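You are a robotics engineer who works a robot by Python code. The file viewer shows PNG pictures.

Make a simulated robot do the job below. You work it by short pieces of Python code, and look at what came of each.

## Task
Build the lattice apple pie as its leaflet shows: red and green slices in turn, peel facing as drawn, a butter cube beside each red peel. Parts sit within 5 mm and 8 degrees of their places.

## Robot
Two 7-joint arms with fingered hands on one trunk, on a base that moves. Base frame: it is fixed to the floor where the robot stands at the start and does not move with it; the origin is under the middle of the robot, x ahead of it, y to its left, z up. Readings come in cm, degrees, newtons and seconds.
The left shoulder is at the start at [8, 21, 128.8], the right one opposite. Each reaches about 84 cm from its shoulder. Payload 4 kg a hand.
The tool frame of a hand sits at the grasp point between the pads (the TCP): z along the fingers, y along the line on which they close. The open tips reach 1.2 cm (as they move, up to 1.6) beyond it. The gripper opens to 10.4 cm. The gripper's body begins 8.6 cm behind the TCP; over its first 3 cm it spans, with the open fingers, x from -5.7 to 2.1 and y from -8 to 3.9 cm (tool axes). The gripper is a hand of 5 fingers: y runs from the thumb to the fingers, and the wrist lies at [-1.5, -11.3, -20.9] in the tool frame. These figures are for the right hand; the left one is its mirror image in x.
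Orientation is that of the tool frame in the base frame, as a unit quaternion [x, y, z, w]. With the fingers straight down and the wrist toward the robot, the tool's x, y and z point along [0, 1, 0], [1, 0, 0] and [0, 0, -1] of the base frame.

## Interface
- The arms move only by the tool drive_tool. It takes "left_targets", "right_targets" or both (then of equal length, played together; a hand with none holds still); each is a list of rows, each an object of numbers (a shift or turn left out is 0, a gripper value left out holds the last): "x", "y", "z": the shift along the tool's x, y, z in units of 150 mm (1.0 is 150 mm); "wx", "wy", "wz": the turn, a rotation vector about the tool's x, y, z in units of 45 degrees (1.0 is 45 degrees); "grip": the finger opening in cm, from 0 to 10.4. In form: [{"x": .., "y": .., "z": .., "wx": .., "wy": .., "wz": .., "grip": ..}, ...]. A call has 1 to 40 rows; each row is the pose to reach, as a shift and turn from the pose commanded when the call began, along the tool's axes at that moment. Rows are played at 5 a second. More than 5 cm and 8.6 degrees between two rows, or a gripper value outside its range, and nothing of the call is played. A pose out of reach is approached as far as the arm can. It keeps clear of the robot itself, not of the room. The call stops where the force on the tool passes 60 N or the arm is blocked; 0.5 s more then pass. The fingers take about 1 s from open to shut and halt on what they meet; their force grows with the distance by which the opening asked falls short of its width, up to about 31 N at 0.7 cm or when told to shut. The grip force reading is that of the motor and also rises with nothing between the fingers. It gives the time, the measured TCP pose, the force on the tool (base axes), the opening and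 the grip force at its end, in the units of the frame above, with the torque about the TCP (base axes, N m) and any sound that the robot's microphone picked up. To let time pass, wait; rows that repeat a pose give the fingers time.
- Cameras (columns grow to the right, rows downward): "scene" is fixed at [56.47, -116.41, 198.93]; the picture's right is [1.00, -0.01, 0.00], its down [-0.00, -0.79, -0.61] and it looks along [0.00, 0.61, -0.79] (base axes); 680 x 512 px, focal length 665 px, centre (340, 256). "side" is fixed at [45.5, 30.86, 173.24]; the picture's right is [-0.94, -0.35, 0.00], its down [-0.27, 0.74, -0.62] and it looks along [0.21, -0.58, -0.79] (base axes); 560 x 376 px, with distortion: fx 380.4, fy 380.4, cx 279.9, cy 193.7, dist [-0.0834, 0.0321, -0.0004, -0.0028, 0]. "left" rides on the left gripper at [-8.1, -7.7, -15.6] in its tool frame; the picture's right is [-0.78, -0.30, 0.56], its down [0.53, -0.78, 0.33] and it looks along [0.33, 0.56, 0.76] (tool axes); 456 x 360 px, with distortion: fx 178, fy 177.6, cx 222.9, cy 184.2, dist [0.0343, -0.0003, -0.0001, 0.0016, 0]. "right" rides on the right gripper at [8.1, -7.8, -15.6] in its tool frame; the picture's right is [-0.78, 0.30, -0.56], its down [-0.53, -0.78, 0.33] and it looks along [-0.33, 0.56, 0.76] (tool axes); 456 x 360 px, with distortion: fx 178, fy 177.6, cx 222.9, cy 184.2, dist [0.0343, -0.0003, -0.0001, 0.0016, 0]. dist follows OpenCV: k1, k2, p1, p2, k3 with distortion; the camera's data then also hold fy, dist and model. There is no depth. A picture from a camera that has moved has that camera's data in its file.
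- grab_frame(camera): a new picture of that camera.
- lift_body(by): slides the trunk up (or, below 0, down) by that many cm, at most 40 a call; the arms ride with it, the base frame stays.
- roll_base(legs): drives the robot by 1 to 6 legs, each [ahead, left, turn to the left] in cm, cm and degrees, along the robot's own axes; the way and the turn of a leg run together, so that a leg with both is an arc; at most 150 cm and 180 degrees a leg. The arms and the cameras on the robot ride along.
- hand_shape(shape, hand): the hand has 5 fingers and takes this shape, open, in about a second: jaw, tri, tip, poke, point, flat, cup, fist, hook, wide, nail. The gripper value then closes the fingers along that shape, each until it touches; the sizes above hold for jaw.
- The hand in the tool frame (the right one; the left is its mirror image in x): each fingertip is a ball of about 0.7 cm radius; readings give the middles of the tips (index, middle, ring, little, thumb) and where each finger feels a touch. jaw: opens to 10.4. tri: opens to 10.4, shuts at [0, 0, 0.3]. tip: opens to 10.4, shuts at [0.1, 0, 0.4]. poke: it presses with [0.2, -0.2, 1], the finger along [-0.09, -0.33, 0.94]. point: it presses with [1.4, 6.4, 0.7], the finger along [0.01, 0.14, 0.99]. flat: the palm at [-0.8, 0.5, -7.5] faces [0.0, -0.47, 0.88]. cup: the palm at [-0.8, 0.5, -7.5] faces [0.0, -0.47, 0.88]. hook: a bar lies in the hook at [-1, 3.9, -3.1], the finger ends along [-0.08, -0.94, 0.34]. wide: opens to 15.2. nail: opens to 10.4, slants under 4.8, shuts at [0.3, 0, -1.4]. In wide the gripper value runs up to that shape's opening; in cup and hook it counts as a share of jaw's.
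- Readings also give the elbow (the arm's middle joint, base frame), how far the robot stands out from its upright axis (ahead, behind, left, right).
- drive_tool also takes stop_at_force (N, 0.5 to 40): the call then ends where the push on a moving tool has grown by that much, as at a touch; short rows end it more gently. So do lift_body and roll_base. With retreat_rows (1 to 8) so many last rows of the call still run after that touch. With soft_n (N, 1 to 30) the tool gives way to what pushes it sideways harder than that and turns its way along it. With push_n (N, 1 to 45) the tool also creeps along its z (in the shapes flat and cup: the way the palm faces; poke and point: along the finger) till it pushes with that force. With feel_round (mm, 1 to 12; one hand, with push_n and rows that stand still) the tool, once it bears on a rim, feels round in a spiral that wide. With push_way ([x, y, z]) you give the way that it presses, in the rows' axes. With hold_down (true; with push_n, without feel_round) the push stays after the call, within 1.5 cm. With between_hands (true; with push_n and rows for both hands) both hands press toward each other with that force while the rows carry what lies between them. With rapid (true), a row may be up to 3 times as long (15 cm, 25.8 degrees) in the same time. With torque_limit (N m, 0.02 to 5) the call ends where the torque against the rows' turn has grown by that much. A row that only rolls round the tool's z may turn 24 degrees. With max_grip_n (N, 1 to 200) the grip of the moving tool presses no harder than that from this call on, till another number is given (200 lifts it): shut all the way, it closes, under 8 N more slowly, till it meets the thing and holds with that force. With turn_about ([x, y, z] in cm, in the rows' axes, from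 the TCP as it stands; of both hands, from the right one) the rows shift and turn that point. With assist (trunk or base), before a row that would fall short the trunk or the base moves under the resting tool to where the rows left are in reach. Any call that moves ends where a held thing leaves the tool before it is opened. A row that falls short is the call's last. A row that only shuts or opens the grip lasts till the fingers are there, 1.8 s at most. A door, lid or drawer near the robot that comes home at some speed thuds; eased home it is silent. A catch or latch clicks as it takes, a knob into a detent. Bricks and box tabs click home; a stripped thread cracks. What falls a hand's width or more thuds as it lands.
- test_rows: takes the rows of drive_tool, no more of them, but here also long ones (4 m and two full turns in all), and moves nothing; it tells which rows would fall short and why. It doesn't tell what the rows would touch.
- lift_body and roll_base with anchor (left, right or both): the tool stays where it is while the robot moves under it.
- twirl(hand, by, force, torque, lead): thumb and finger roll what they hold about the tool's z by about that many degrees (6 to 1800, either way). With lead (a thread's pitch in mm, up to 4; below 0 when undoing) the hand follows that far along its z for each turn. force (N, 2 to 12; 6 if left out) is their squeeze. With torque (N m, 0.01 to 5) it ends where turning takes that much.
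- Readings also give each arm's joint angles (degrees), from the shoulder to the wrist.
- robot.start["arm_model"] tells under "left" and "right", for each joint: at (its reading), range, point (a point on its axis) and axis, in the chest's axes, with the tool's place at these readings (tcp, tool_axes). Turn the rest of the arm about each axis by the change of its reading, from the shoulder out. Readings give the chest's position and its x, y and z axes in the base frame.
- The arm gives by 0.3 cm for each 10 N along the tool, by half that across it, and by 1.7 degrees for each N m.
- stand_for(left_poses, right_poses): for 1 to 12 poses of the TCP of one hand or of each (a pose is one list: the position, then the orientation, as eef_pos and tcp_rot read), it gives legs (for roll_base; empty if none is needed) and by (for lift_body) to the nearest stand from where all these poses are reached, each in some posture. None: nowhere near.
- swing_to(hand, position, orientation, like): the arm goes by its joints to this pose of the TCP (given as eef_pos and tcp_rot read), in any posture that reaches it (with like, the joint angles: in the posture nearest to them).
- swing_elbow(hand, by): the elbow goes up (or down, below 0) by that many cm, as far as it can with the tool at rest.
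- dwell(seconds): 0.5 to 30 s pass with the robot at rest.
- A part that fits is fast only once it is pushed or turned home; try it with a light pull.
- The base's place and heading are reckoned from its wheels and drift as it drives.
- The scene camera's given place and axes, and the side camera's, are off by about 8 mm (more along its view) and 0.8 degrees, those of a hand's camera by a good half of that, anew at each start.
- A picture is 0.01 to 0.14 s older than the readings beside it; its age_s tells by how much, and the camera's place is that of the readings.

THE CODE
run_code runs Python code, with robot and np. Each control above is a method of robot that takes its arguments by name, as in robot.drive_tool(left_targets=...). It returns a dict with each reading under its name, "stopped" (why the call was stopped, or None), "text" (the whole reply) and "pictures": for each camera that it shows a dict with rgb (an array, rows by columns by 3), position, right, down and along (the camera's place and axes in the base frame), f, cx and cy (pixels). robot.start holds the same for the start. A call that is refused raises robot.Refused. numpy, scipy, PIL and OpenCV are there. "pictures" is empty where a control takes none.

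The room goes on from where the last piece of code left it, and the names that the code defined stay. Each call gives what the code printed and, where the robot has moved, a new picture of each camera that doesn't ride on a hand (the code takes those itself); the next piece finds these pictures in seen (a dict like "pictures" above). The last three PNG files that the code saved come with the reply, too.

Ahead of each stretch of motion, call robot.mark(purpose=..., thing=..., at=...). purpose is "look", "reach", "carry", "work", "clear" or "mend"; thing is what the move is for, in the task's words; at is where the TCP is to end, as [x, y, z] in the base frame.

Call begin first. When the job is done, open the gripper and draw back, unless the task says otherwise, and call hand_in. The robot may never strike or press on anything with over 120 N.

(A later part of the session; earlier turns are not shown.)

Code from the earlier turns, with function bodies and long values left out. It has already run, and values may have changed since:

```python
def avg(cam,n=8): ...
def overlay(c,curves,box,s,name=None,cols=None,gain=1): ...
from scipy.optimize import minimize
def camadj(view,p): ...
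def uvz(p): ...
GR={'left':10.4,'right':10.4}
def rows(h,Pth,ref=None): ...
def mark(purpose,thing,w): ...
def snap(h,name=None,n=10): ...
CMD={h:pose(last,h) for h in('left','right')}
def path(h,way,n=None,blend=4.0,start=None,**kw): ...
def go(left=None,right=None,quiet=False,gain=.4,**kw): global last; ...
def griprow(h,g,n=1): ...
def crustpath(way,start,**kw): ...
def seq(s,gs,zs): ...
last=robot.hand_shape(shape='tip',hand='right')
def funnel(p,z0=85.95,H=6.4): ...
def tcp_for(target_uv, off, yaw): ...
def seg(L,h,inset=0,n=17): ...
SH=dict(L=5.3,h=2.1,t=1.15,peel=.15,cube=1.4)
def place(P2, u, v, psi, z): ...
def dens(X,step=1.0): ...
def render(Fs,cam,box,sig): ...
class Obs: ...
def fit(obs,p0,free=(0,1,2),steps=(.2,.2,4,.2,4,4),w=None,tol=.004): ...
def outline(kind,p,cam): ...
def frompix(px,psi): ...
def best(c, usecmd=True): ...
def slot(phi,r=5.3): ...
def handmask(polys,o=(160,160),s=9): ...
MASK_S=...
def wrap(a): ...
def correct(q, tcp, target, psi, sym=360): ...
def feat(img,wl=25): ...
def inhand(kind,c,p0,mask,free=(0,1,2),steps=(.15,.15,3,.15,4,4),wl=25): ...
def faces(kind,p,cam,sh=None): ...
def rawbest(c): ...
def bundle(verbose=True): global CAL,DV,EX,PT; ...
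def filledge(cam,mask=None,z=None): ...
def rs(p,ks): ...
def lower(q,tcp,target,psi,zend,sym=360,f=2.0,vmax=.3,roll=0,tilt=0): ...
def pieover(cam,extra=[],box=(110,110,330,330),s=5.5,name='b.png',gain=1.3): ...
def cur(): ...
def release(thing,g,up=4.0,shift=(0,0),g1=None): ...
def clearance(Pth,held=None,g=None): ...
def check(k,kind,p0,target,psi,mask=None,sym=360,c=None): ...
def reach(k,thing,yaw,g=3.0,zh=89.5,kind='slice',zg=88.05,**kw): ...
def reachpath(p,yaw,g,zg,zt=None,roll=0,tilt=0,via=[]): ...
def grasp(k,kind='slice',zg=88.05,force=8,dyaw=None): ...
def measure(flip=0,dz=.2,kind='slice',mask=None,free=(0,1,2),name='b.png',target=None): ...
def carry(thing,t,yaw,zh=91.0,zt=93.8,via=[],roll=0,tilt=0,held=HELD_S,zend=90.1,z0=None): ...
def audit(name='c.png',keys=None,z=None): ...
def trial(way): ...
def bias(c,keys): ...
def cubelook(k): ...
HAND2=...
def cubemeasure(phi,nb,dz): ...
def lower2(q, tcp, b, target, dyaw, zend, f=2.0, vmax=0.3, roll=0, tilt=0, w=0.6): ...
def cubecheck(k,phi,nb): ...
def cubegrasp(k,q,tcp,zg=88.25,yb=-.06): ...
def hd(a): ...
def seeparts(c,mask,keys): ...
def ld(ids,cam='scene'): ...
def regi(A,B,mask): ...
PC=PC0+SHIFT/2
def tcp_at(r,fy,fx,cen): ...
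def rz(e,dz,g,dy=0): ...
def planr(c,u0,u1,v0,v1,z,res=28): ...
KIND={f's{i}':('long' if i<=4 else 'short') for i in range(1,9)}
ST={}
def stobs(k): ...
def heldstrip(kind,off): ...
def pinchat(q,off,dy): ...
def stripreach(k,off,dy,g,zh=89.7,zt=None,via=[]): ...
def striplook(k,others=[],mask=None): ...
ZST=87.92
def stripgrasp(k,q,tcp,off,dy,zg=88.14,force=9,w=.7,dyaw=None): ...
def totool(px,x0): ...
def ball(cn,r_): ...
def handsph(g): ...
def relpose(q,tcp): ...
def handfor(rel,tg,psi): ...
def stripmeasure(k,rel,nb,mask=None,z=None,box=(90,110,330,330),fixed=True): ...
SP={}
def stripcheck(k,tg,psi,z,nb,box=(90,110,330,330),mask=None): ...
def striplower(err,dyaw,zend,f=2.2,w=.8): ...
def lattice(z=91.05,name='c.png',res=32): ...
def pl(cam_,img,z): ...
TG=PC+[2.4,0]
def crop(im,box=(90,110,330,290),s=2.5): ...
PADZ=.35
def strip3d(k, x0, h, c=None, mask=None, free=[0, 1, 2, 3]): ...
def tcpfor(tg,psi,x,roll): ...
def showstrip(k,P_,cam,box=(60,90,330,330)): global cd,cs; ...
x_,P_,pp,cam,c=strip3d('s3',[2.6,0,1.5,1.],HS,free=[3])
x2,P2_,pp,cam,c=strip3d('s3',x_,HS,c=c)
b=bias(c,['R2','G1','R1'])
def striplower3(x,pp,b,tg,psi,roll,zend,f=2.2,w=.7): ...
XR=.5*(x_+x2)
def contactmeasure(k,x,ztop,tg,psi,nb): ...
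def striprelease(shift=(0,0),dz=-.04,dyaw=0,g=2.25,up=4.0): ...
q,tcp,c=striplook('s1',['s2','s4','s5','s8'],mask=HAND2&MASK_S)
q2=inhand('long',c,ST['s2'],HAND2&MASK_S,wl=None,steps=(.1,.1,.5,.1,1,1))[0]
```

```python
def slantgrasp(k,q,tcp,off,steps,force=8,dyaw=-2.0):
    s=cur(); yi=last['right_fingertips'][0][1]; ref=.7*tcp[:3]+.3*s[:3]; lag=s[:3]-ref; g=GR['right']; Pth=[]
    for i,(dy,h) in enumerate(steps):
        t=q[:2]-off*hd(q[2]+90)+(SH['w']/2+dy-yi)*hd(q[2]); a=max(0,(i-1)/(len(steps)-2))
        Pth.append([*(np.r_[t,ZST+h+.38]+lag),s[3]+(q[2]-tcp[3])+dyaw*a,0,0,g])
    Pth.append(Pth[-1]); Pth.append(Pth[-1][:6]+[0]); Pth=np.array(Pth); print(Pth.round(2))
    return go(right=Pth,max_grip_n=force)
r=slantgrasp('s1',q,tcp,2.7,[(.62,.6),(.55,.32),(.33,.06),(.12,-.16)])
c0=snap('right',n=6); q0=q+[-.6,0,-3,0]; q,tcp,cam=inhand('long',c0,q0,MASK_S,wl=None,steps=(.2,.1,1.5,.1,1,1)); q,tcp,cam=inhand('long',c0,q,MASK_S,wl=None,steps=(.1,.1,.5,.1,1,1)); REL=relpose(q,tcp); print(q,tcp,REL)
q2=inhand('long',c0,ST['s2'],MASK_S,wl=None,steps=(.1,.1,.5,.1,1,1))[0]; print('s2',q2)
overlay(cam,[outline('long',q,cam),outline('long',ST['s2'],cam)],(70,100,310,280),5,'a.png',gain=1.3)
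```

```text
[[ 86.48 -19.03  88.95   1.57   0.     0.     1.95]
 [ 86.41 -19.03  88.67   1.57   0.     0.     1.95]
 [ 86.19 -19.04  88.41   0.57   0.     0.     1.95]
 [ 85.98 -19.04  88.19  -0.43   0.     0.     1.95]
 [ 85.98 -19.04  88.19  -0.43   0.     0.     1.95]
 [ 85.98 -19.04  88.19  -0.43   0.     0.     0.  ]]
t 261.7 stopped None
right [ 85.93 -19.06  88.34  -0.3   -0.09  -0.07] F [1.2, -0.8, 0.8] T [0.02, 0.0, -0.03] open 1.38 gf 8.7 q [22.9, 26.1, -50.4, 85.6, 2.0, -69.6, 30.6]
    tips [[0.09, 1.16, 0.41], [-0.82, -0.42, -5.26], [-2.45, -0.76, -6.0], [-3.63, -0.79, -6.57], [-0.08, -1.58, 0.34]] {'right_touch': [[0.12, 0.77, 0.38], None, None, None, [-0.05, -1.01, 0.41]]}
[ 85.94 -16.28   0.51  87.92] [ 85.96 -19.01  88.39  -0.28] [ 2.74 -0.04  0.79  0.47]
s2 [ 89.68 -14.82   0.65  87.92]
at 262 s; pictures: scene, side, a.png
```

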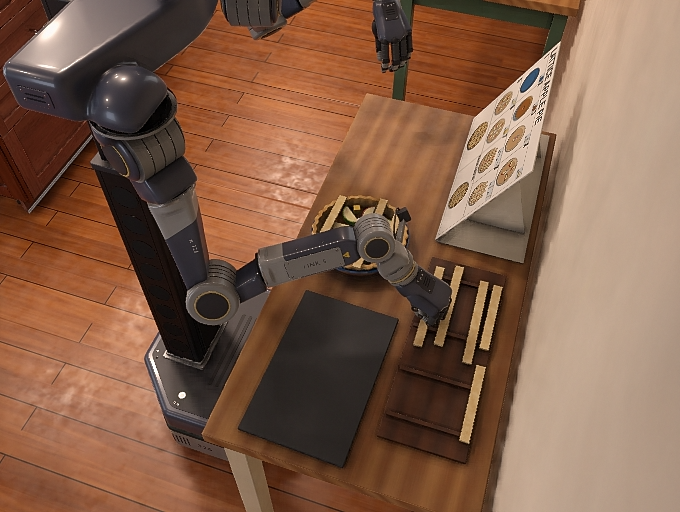

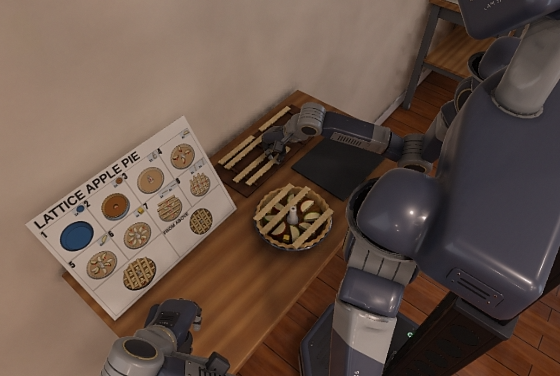

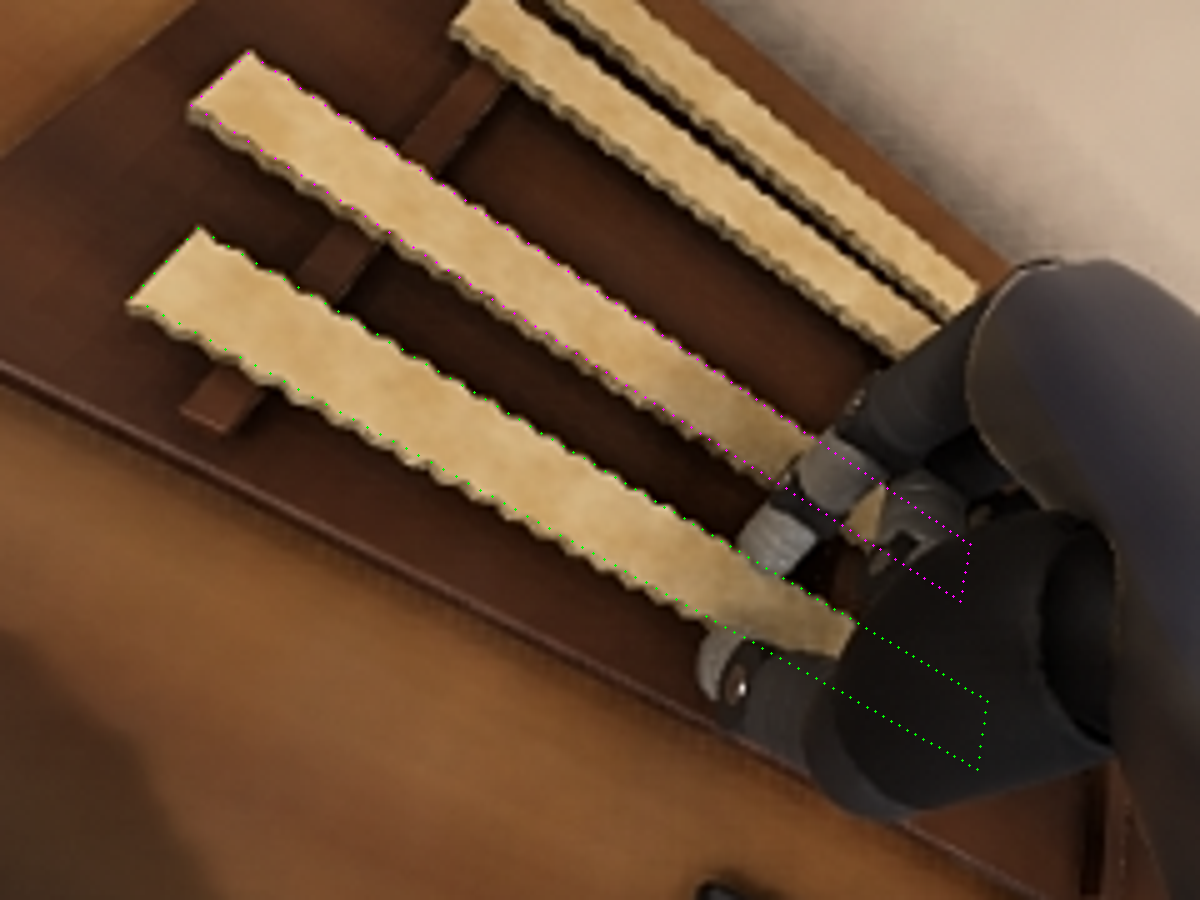

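```python
def camshift(c,keys,mask):
    p,R,cam=best(c); ob={k:Obs(KIND[k],ST[k],cam,'right',pad=2,mask=mask) for k in keys}
    def f(x): return sum(ob[k].cost(ST[k]+[x[0],x[1],0,x[2]]) for k in keys)
    x0=np.zeros(3)
    for sc in(.12,.04): x0=minimize(f,x0,method='Nelder-Mead',options=dict(initial_simplex=np.vstack([x0,x0+sc*np.eye(3)]),xatol=.004,fatol=1e9,maxfev=200)).x
    return x0,uvz(p)-x0
print('hover',camshift(c,['s1','s2','s4','s5'],HAND2&MASK_S),camshift(c,['s2','s4','s5'],HAND2&MASK_S))
print('now',camshift(c0,['s2','s4','s5'],MASK_S))
overlay(cam,[ball(last['right_fingertips'][0],.6)*0],(195,165,265,255),12,'a.png',gain=1.7)
```

```text
hover (array([-0.03, -0.02, -0.06]), array([ 86.53, -19.2 ,  89.4 ])) (array([-0.01, -0.04, -0.08]), array([ 86.51, -19.18,  89.42]))
now (array([-0.  ,  0.05,  0.04]), array([ 85.96, -19.06,  88.35]))
at 262 s; pictures: a.png
```

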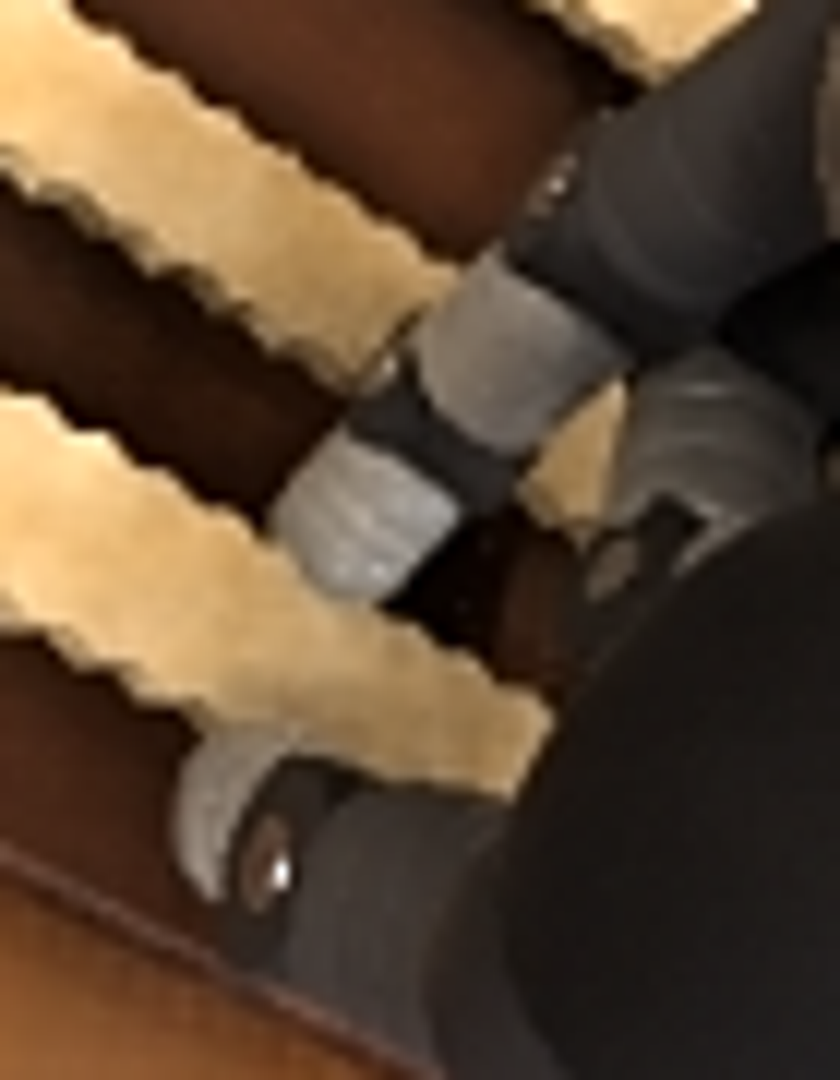

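```python
s=cur(); e=s.copy(); e[2]=s[2]-.25; e[0]-=.08; e[4:6]=0; print(s,e)
mark('mend','pastry strip',e[:3])
r=go(right=np.array([np.r_[s,1.95],np.r_[e,1.95],np.r_[e,1.95],np.r_[e,0]]),max_grip_n=8)
c0=snap('right',n=6); q,tcp,cam=inhand('long',c0,q,MASK_S,wl=None,steps=(.1,.1,.7,.1,1,1)); sh_,tr_=camshift(c0,['s2','s4','s5'],MASK_S); print(sh_,tr_)
q[3]=ZST+sh_[2]; q,tcp,cam=inhand('long',c0,q,MASK_S,wl=None,steps=(.1,.1,.5,.1,1,1)); REL=relpose(q,tcp); print(q,tcp,REL)
overlay(cam,[outline('long',q,cam),outline('long',ST['s2'],cam)],(70,100,310,280),5,'a.png',gain=1.3)
```

```text
[ 85.96 -19.05  88.25  -0.38  -0.04  -0.03] [ 85.88 -19.05  88.    -0.38   0.     0.  ]
t 264.0 stopped None
right [ 85.92 -18.98  87.98  -0.3   -0.09  -0.07] F [-1.0, -1.1, 0.2] T [-0.03, 0.04, -0.01] open 1.38 gf 8.0 q [22.9, 25.7, -50.5, 85.4, 1.7, -69.1, 30.7]
    tips [[0.08, 1.31, 0.41], [-0.79, -0.3, -5.22], [-2.45, -0.76, -6.0], [-3.63, -0.81, -6.62], [-0.08, -1.58, 0.34]] {'right_touch': [[0.12, 0.84, 0.38], None, None, None, [0.02, -0.83, 0.31]]}
[-0.02  0.07  0.02] [ 85.89 -18.99  88.03]
[ 85.76 -16.25   2.08  87.94] [ 85.87 -18.93  88.05  -0.28] [ 2.68 -0.12  2.35  0.11]
at 264 s; pictures: scene, side, a.png
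```

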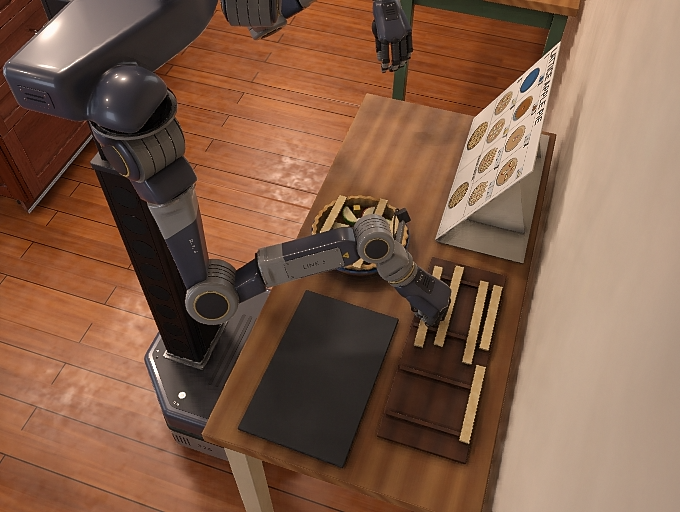

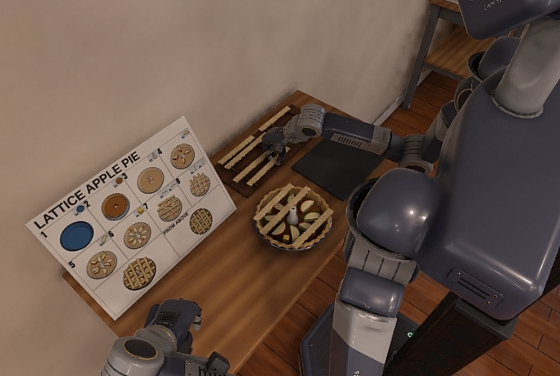

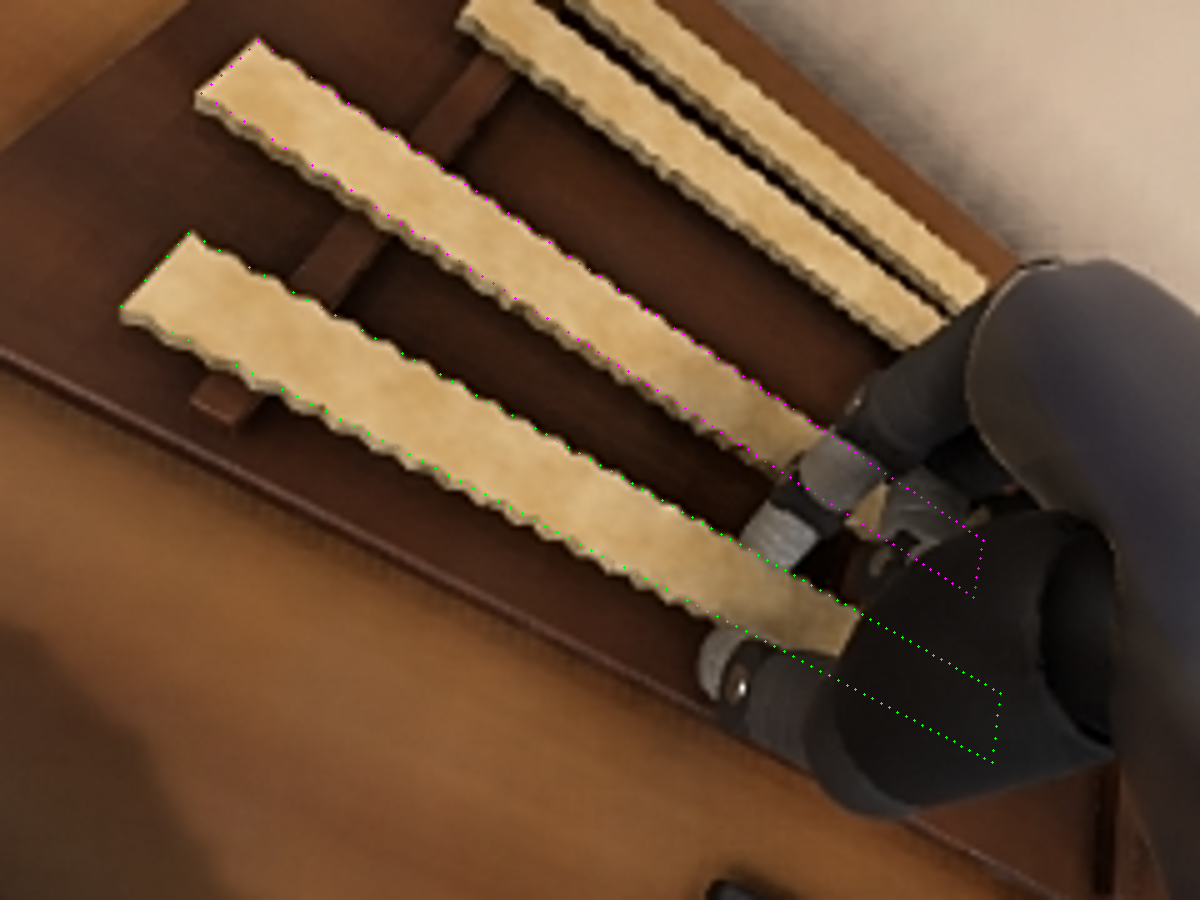

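```python
def stripcarry(k,XR,tg,psi,roll,zt,zh,out=(0,0),via=[],z0=None,zend=91.3,minclear=.3):
    t,yaw=tcpfor(np.array(tg)+out,psi,XR,roll); s=cur()
    way=[[s[0],s[1],z0 or zt-.3,s[3],0,roll*.7,0]]+via+[[*t,zt,yaw,0,roll*.95,0],[*t,zh,yaw,0,roll,0]]
    Pth=path('right',way,blend=[3.5]+[6]*len(via)+[1.6]); ch=clearance(Pth,g=1.5); lv=Pth.copy(); lv[:,5]=0; H_=heldstrip(KIND[k],XR[0]); a=np.radians(XR[2]); H_[:,1]-=H_[:,0]*np.sin(a)
    cl=clearance(lv,H_,g=1.5); print('rows',len(Pth),'hand clearance',ch,'strip clearance',cl)
    tr=robot.test_rows(right_targets=rows('right',Pth,CMD['right']))
    if 'every row is in reach' not in tr['text'] or min(cl.min(),ch.min())<minclear: print(tr['text']); print(Pth.round(1)); raise RuntimeError('not played')
    mark('carry','pastry strip',[*t,zend]); return go(right=Pth)
XR=np.array([2.68,-.01,2.35,0]); HS=PADZ-REL[3]; TG=PC+[-2.4,0]
r=stripcarry('s1',XR,TG,0,6.0,95.7,92.4,out=(-.15,0),zend=91.15)
x_,P_,pp,cam,c=strip3d('s1',XR,HS,free=[3]); print('sag only',x_)
x2,P2_,pp,cam,c=strip3d('s1',x_,HS,c=c); print('free',x2,P2_,pp)
showstrip('s1',P2_,cam)
```

```text
rows 11 hand clearance [1.09 3.93] strip clearance [0.67 1.1 ]
t 266.6 stopped None
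right [64.95 -7.47 92.47 -2.46  0.13  6.07] F [-0.2, -0.9, -0.1] T [0.02, -0.03, -0.02] open 1.38 gf 7.8 q [12.8, -4.9, -61.8, 116.6, -28.5, -84.8, 47.3]
    tips [[0.08, 1.31, 0.41], [-0.79, -0.19, -5.89], [-2.5, -0.52, -6.43], [-3.67, -0.68, -6.99], [0.12, -1.44, 0.32]] {'right_touch': [[0.04, 0.92, 0.39], None, None, None, [0.08, -0.92, 0.33]]}
sag only [ 2.68 -0.01  2.35 -2.72]
free [ 2.62 -0.01  1.24 -1.04] [64.95 -4.77 -1.22 92.38  1.04  0.  ] [64.91 -7.39 92.09 -2.46]
at 267 s; pictures: scene, side, b.png, c.png
```

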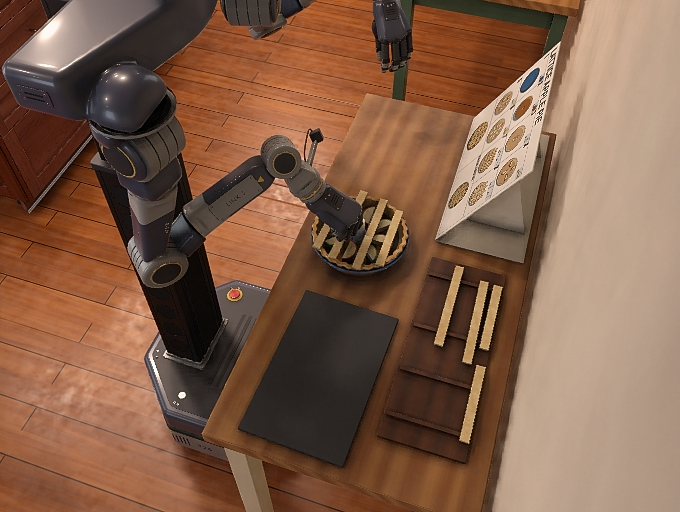

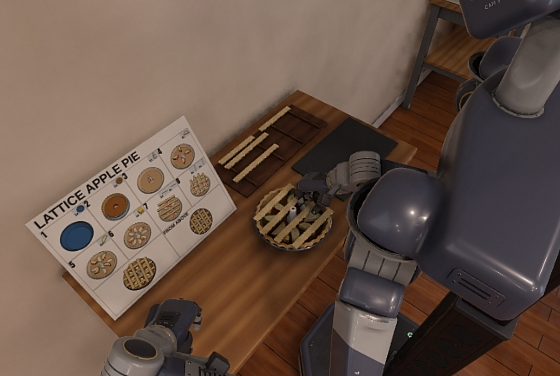

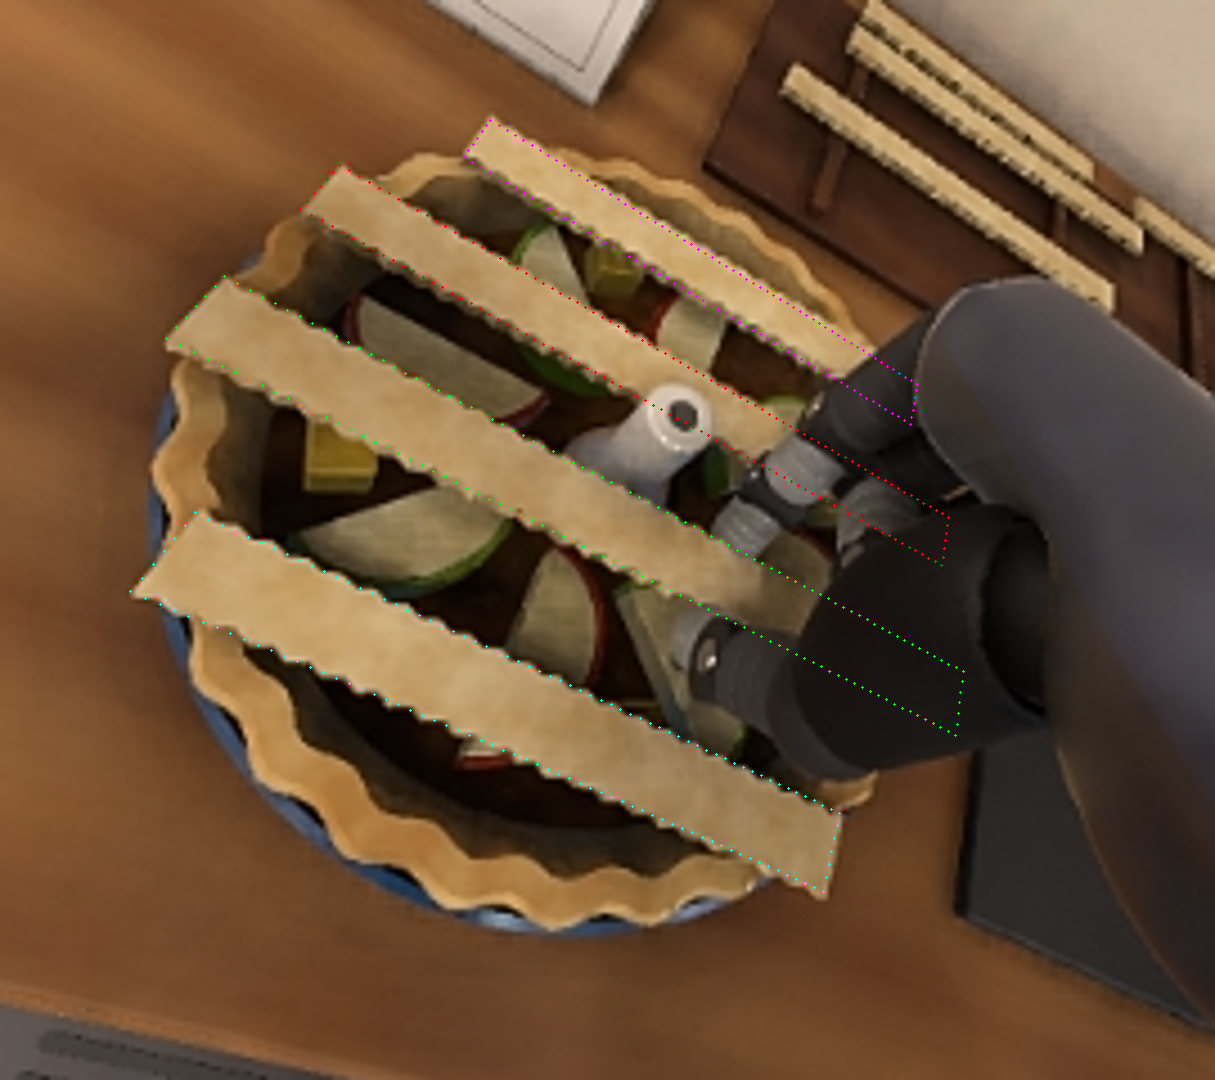

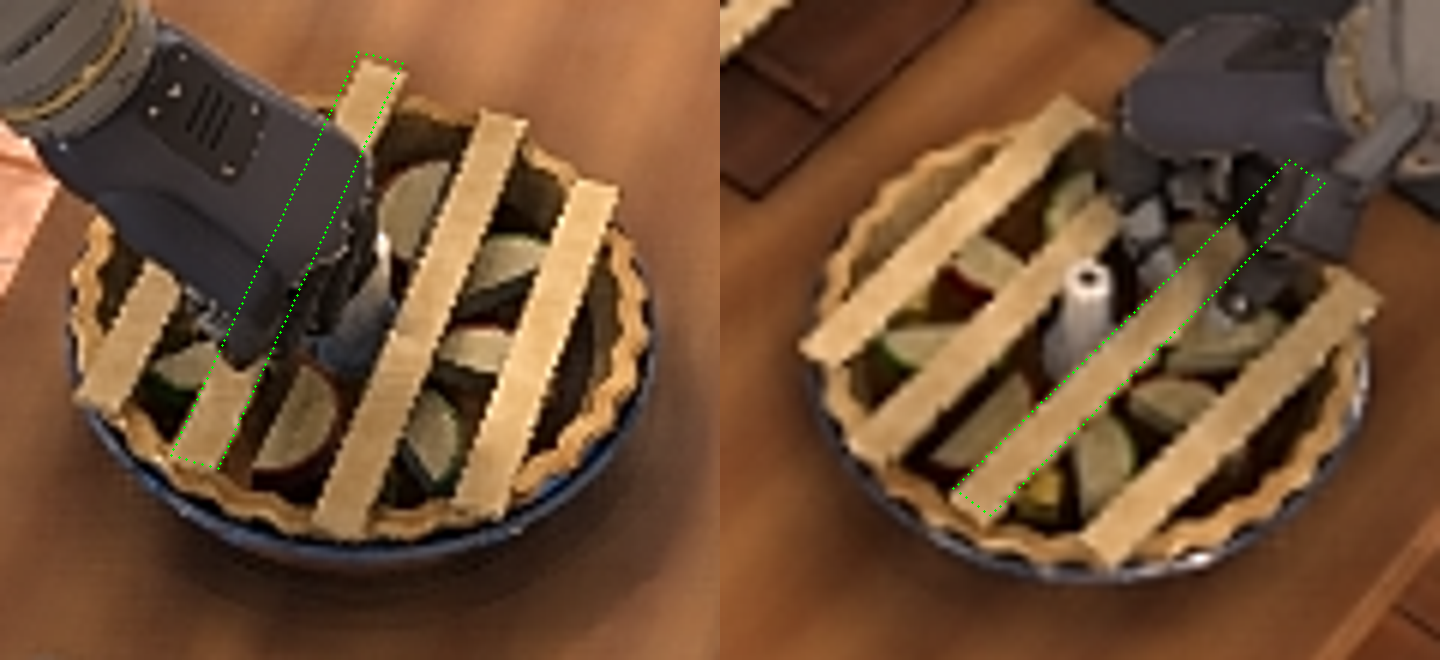

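```python
def sbias(c,keys,mask=None):
    o=[inhand(SP[k][0],c,SP[k][1],MASK_S if mask is None else mask,wl=None,free=(0,1),steps=(.08,.08,.5,.1,1,1))[0][:2]-SP[k][1][:2] for k in keys]
    print('strip bias mm',np.round(np.array(o)*10,1).tolist()); return np.median(o,0)
b=sbias(c,['s7','s3','s6'])
XR=np.array([2.65,-.01,.6,0]); r=striplower3(XR,pp,b,TG,0,6.4,91.1)
def contactmeasure(k,x,ztop,tg,psi,nb):
    c=snap('right',n=8); p,R,cam=best(c); pp=uvz(p+R@[0,0,PADZ]); x=np.array(x,float); x[3]=0
    x1,P_,pp,cam,c=strip3d(k,x,ztop-pp[2],c=c,free=[0,1,2]); b=sbias(c,nb) if nb else np.zeros(2); err=P_[:2]-b-tg
    print('in hand',x1,'pinch',pp,'error',err.round(2),round(P_[2]-psi,2)); showstrip(k,P_,cam); return err,P_[2]-psi,c
err,ea_,c=contactmeasure('s1',XR,91.05,TG,0,['s7','s3','s6'])
```

```text
strip bias mm [[0.2, 0.1], [0.5, 0.1], [2.0, 1.3]]
move [0.23 0.1 ] 1.8
t 268.6 stopped stopped in row 6 (right hand): the force on the tool changed by as much as was asked; the commanded pose now lies on the row's line, as far along as the tool got
right [65.2  -7.12 91.29 -0.59 -0.07  6.43] F [-0.2, -0.3, 1.5] T [0.02, -0.01, -0.01] open 1.39 gf 7.9 q [13.2, -7.6, -59.3, 115.1, -28.0, -79.7, 44.1]
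    tips [[0.08, 1.31, 0.41], [-0.79, -0.19, -5.89], [-2.5, -0.52, -6.43], [-3.67, -0.68, -6.99], [0.12, -1.44, 0.32]] {'right_touch': [[0.16, 0.83, 0.4], None, None, None, [0.0, -0.86, 0.31]]}
strip bias mm [[0.7, 0.4], [1.1, 1.1], [2.7, 1.9]]
in hand [2.77 0.07 0.5  0.  ] pinch [65.2  -7.1  90.91 -0.59] error [0.04 0.2 ] -0.09
at 269 s; pictures: scene, side, b.png, c.png
```

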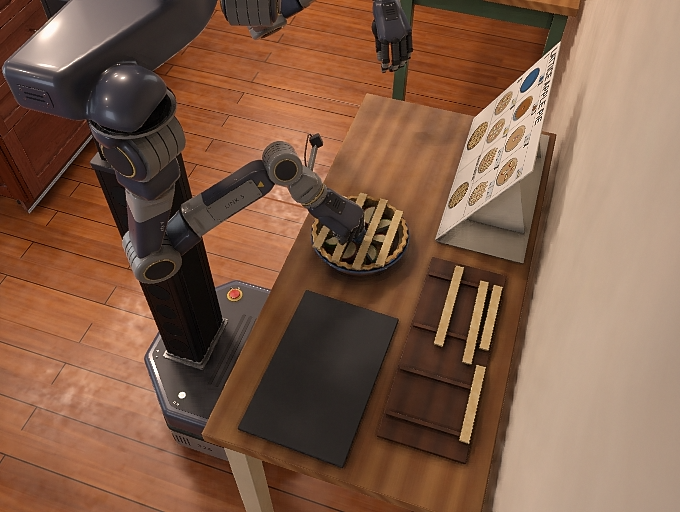

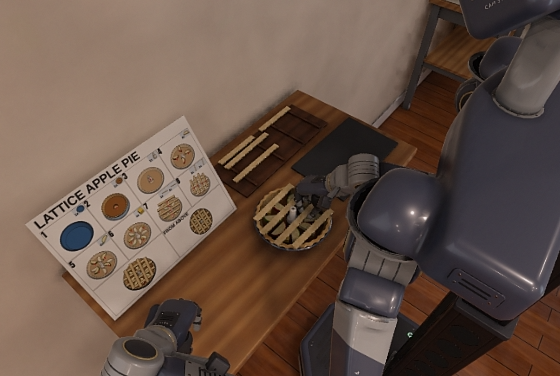

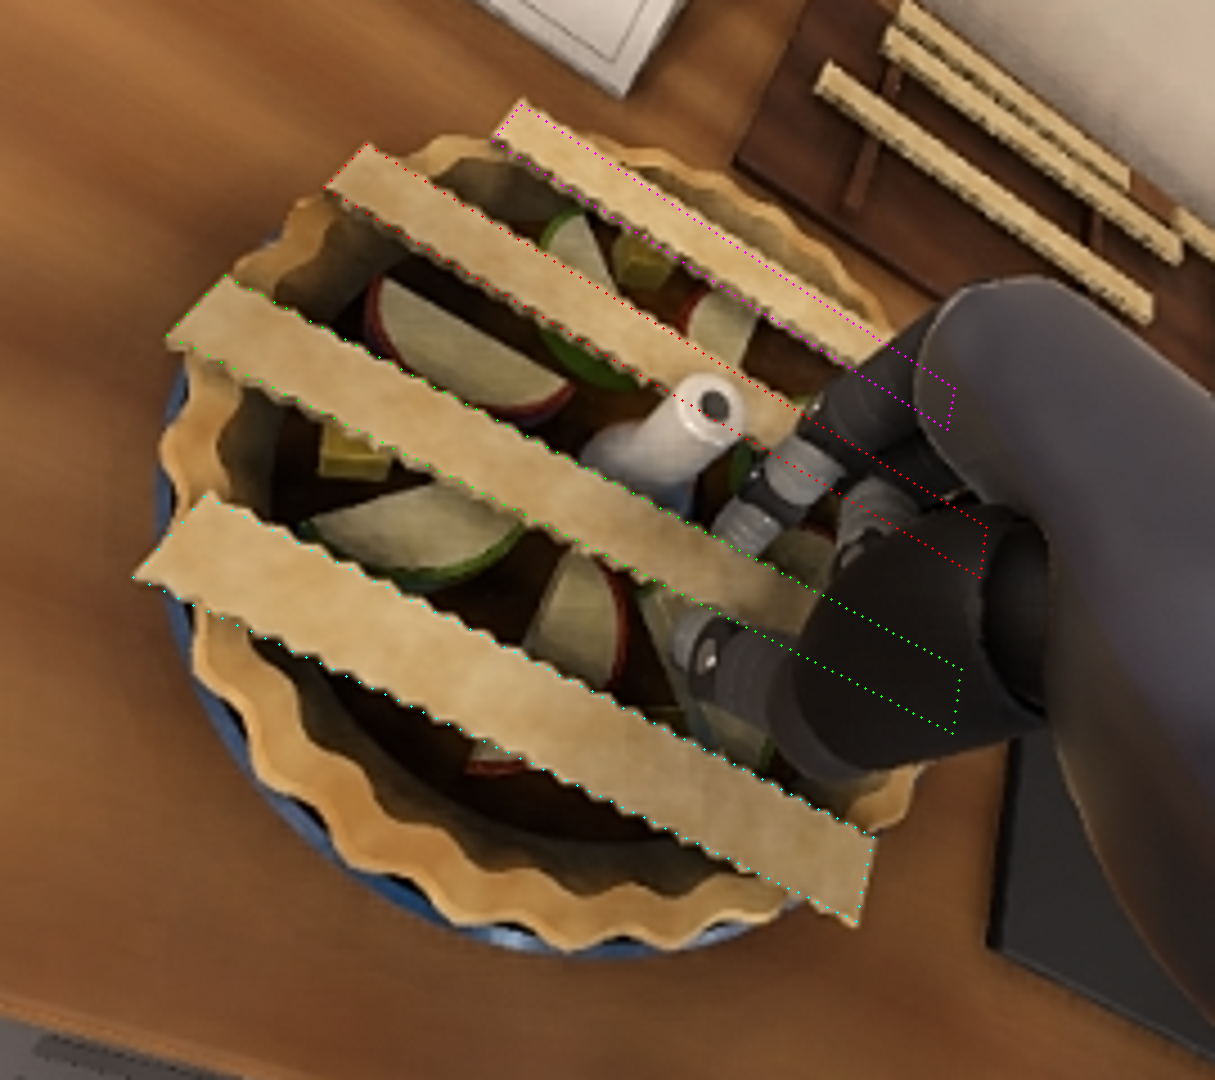

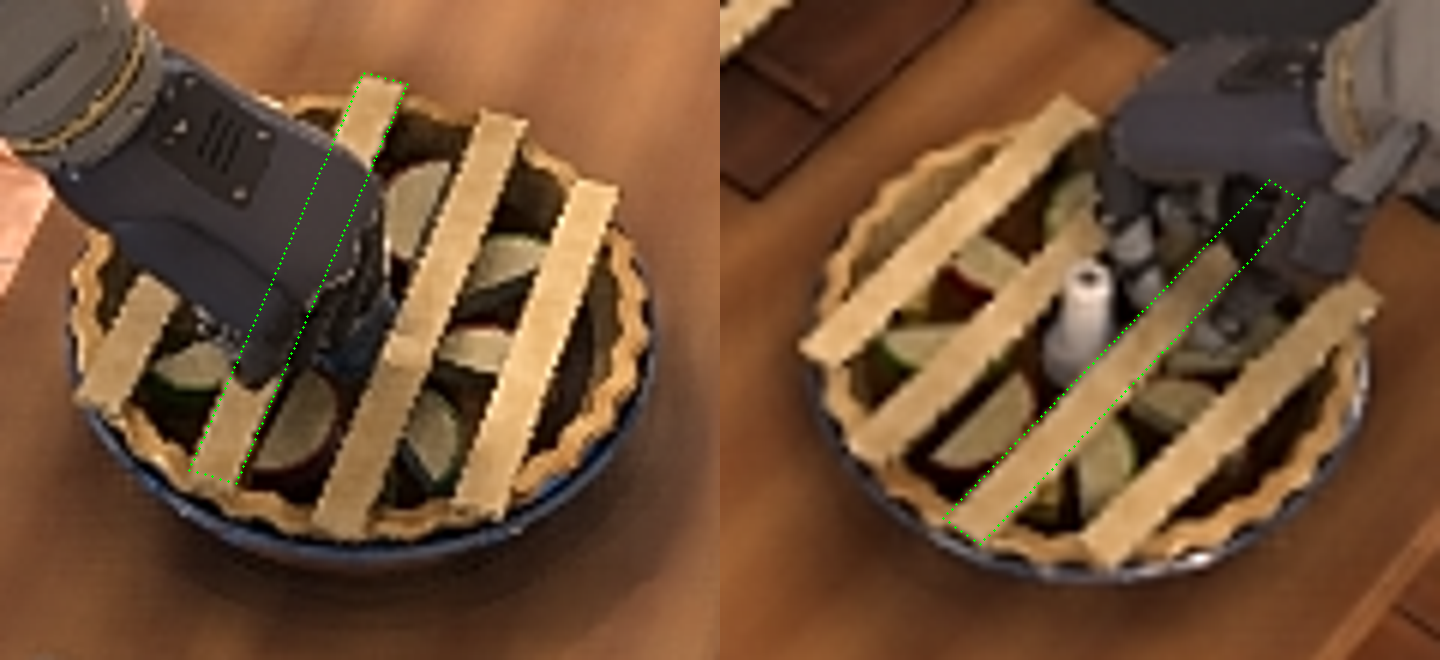

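```python
r=striprelease(shift=(-.05,-.2),dz=0,up=4.4)
c=stripcheck('s1',TG,0,91.05,[],box=(70,90,320,330)); b=sbias(c,['s7','s3','s6'],HAND2)
Sc=avg('scene',8); Sp=avg('side',8); cs=camadj(('scene',Sc,0),CAL); cd=camadj(('side',Sp,0),CAL); lattice(91.1)
```

```text
t 271.1 stopped None
right [64.96 -7.27 95.57 -0.59 -0.07  6.43] F [-1.3, 0.3, 0.1] T [0.01, 0.0, -0.02] open 2.21 gf 0.0 q [11.2, 2.6, -63.3, 120.4, -23.2, -92.8, 48.3]
    tips [[-0.01, 1.76, 0.47], [-0.86, -0.39, -4.71], [-2.5, -0.69, -5.6], [-3.62, -0.81, -6.24], [0.01, -1.84, 0.33]] {}
s1 error mm [0.5 1. ] deg -0.2
strip bias mm [[0.2, 0.3], [0.2, 0.1], [1.4, 0.8]]
at 271 s; pictures: scene, side, b.png, c.png
```

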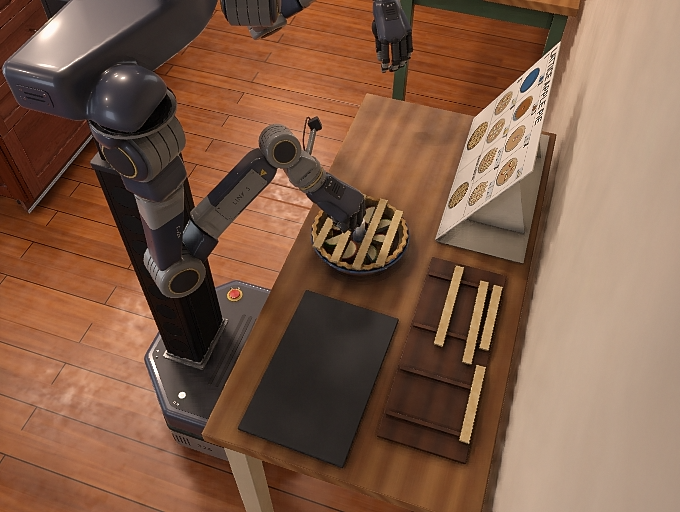

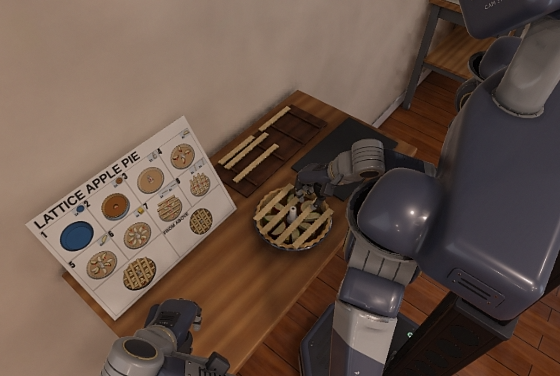

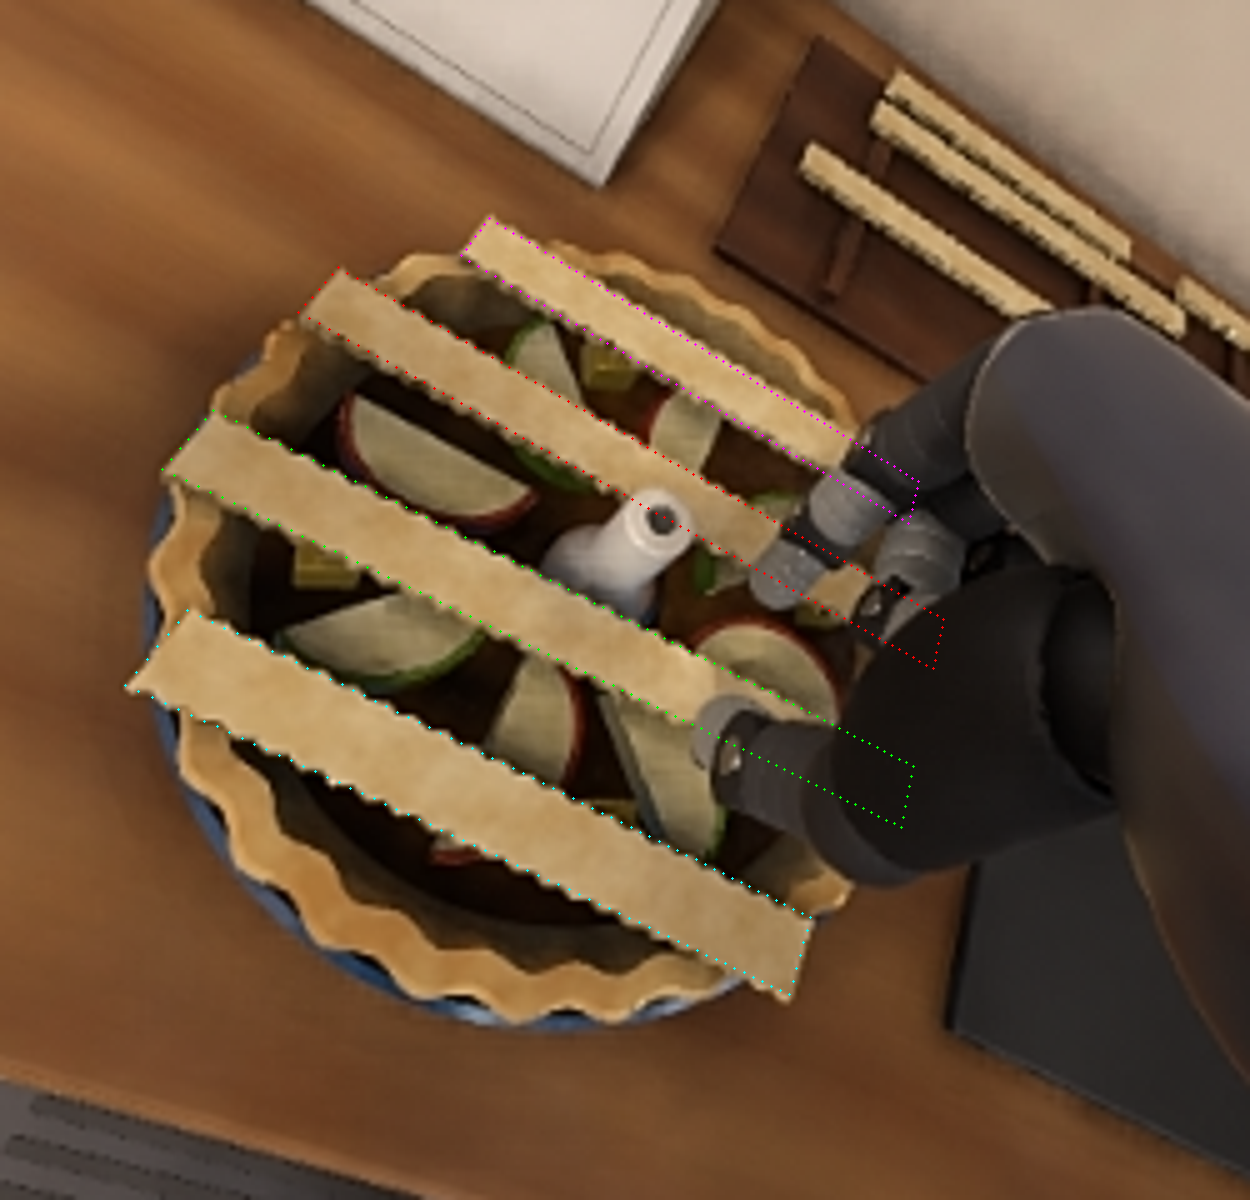

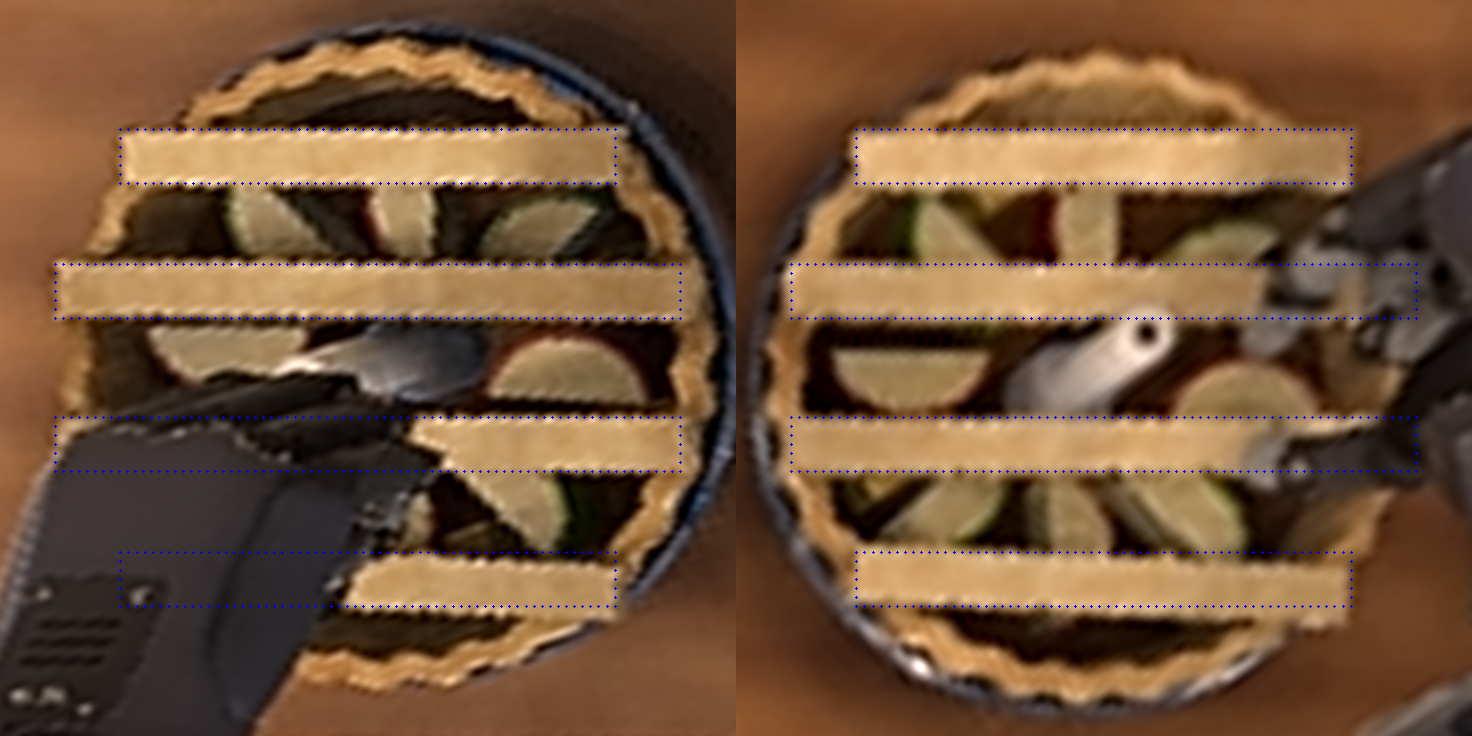

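```python
ST['s2'][:3]=[89.65,-14.86,.55]
stripreach('s2',4.3,.03,2.3,zt=96.2,via=[[70.5,-11.5,96.2,0,0,4,2.3]])
q,tcp,c=striplook('s2',['s4','s5','s8']); print(camshift(c,['s2','s4','s5'],HAND2))
s=cur()
for v_,rl in((-2.4,12),(2.4,-12),(6.6,0),(-6.6,0)):
    u_=PC[0]+(4.3 if rl>0 else -4.3 if rl<0 else 0)
    print(v_,rl,trial([[s[0],s[1],96,0,0,rl*.6],[u_,PC[1]+v_,96.2,90,0,rl],[u_,PC[1]+v_,91.5,90,0,rl]]))
```

```text
rows 10 clearance [2.49 3.84]
t 273.5 stopped None
right [ 89.59 -19.3   89.47   0.52   0.12   0.23] F [0.6, -0.1, -0.8] T [-0.04, 0.0, -0.01] open 2.21 gf 0.0 q [19.0, 33.3, -47.3, 78.2, 7.1, -68.3, 29.3]
    tips [[-0.01, 1.76, 0.47], [-0.86, -0.39, -4.71], [-2.5, -0.69, -5.6], [-3.62, -0.81, -6.24], [0.01, -1.84, 0.33]] {}
seen [array([ 89.57, -14.87,   0.21,  87.92]), array([ 89.6 , -14.85,   0.34,  87.92])] known [ 89.65 -14.86   0.55  87.92] tcp [ 89.58 -19.26  89.54   0.49]
(array([-0.04,  0.01, -0.05]), array([ 89.62, -19.27,  89.59]))
-2.4 12 every row is in reach
2.4 -12 every row is in reach
6.6 0 every row is in reach
-6.6 0 every row is in reach
at 273 s; pictures: scene, side, a.png
```

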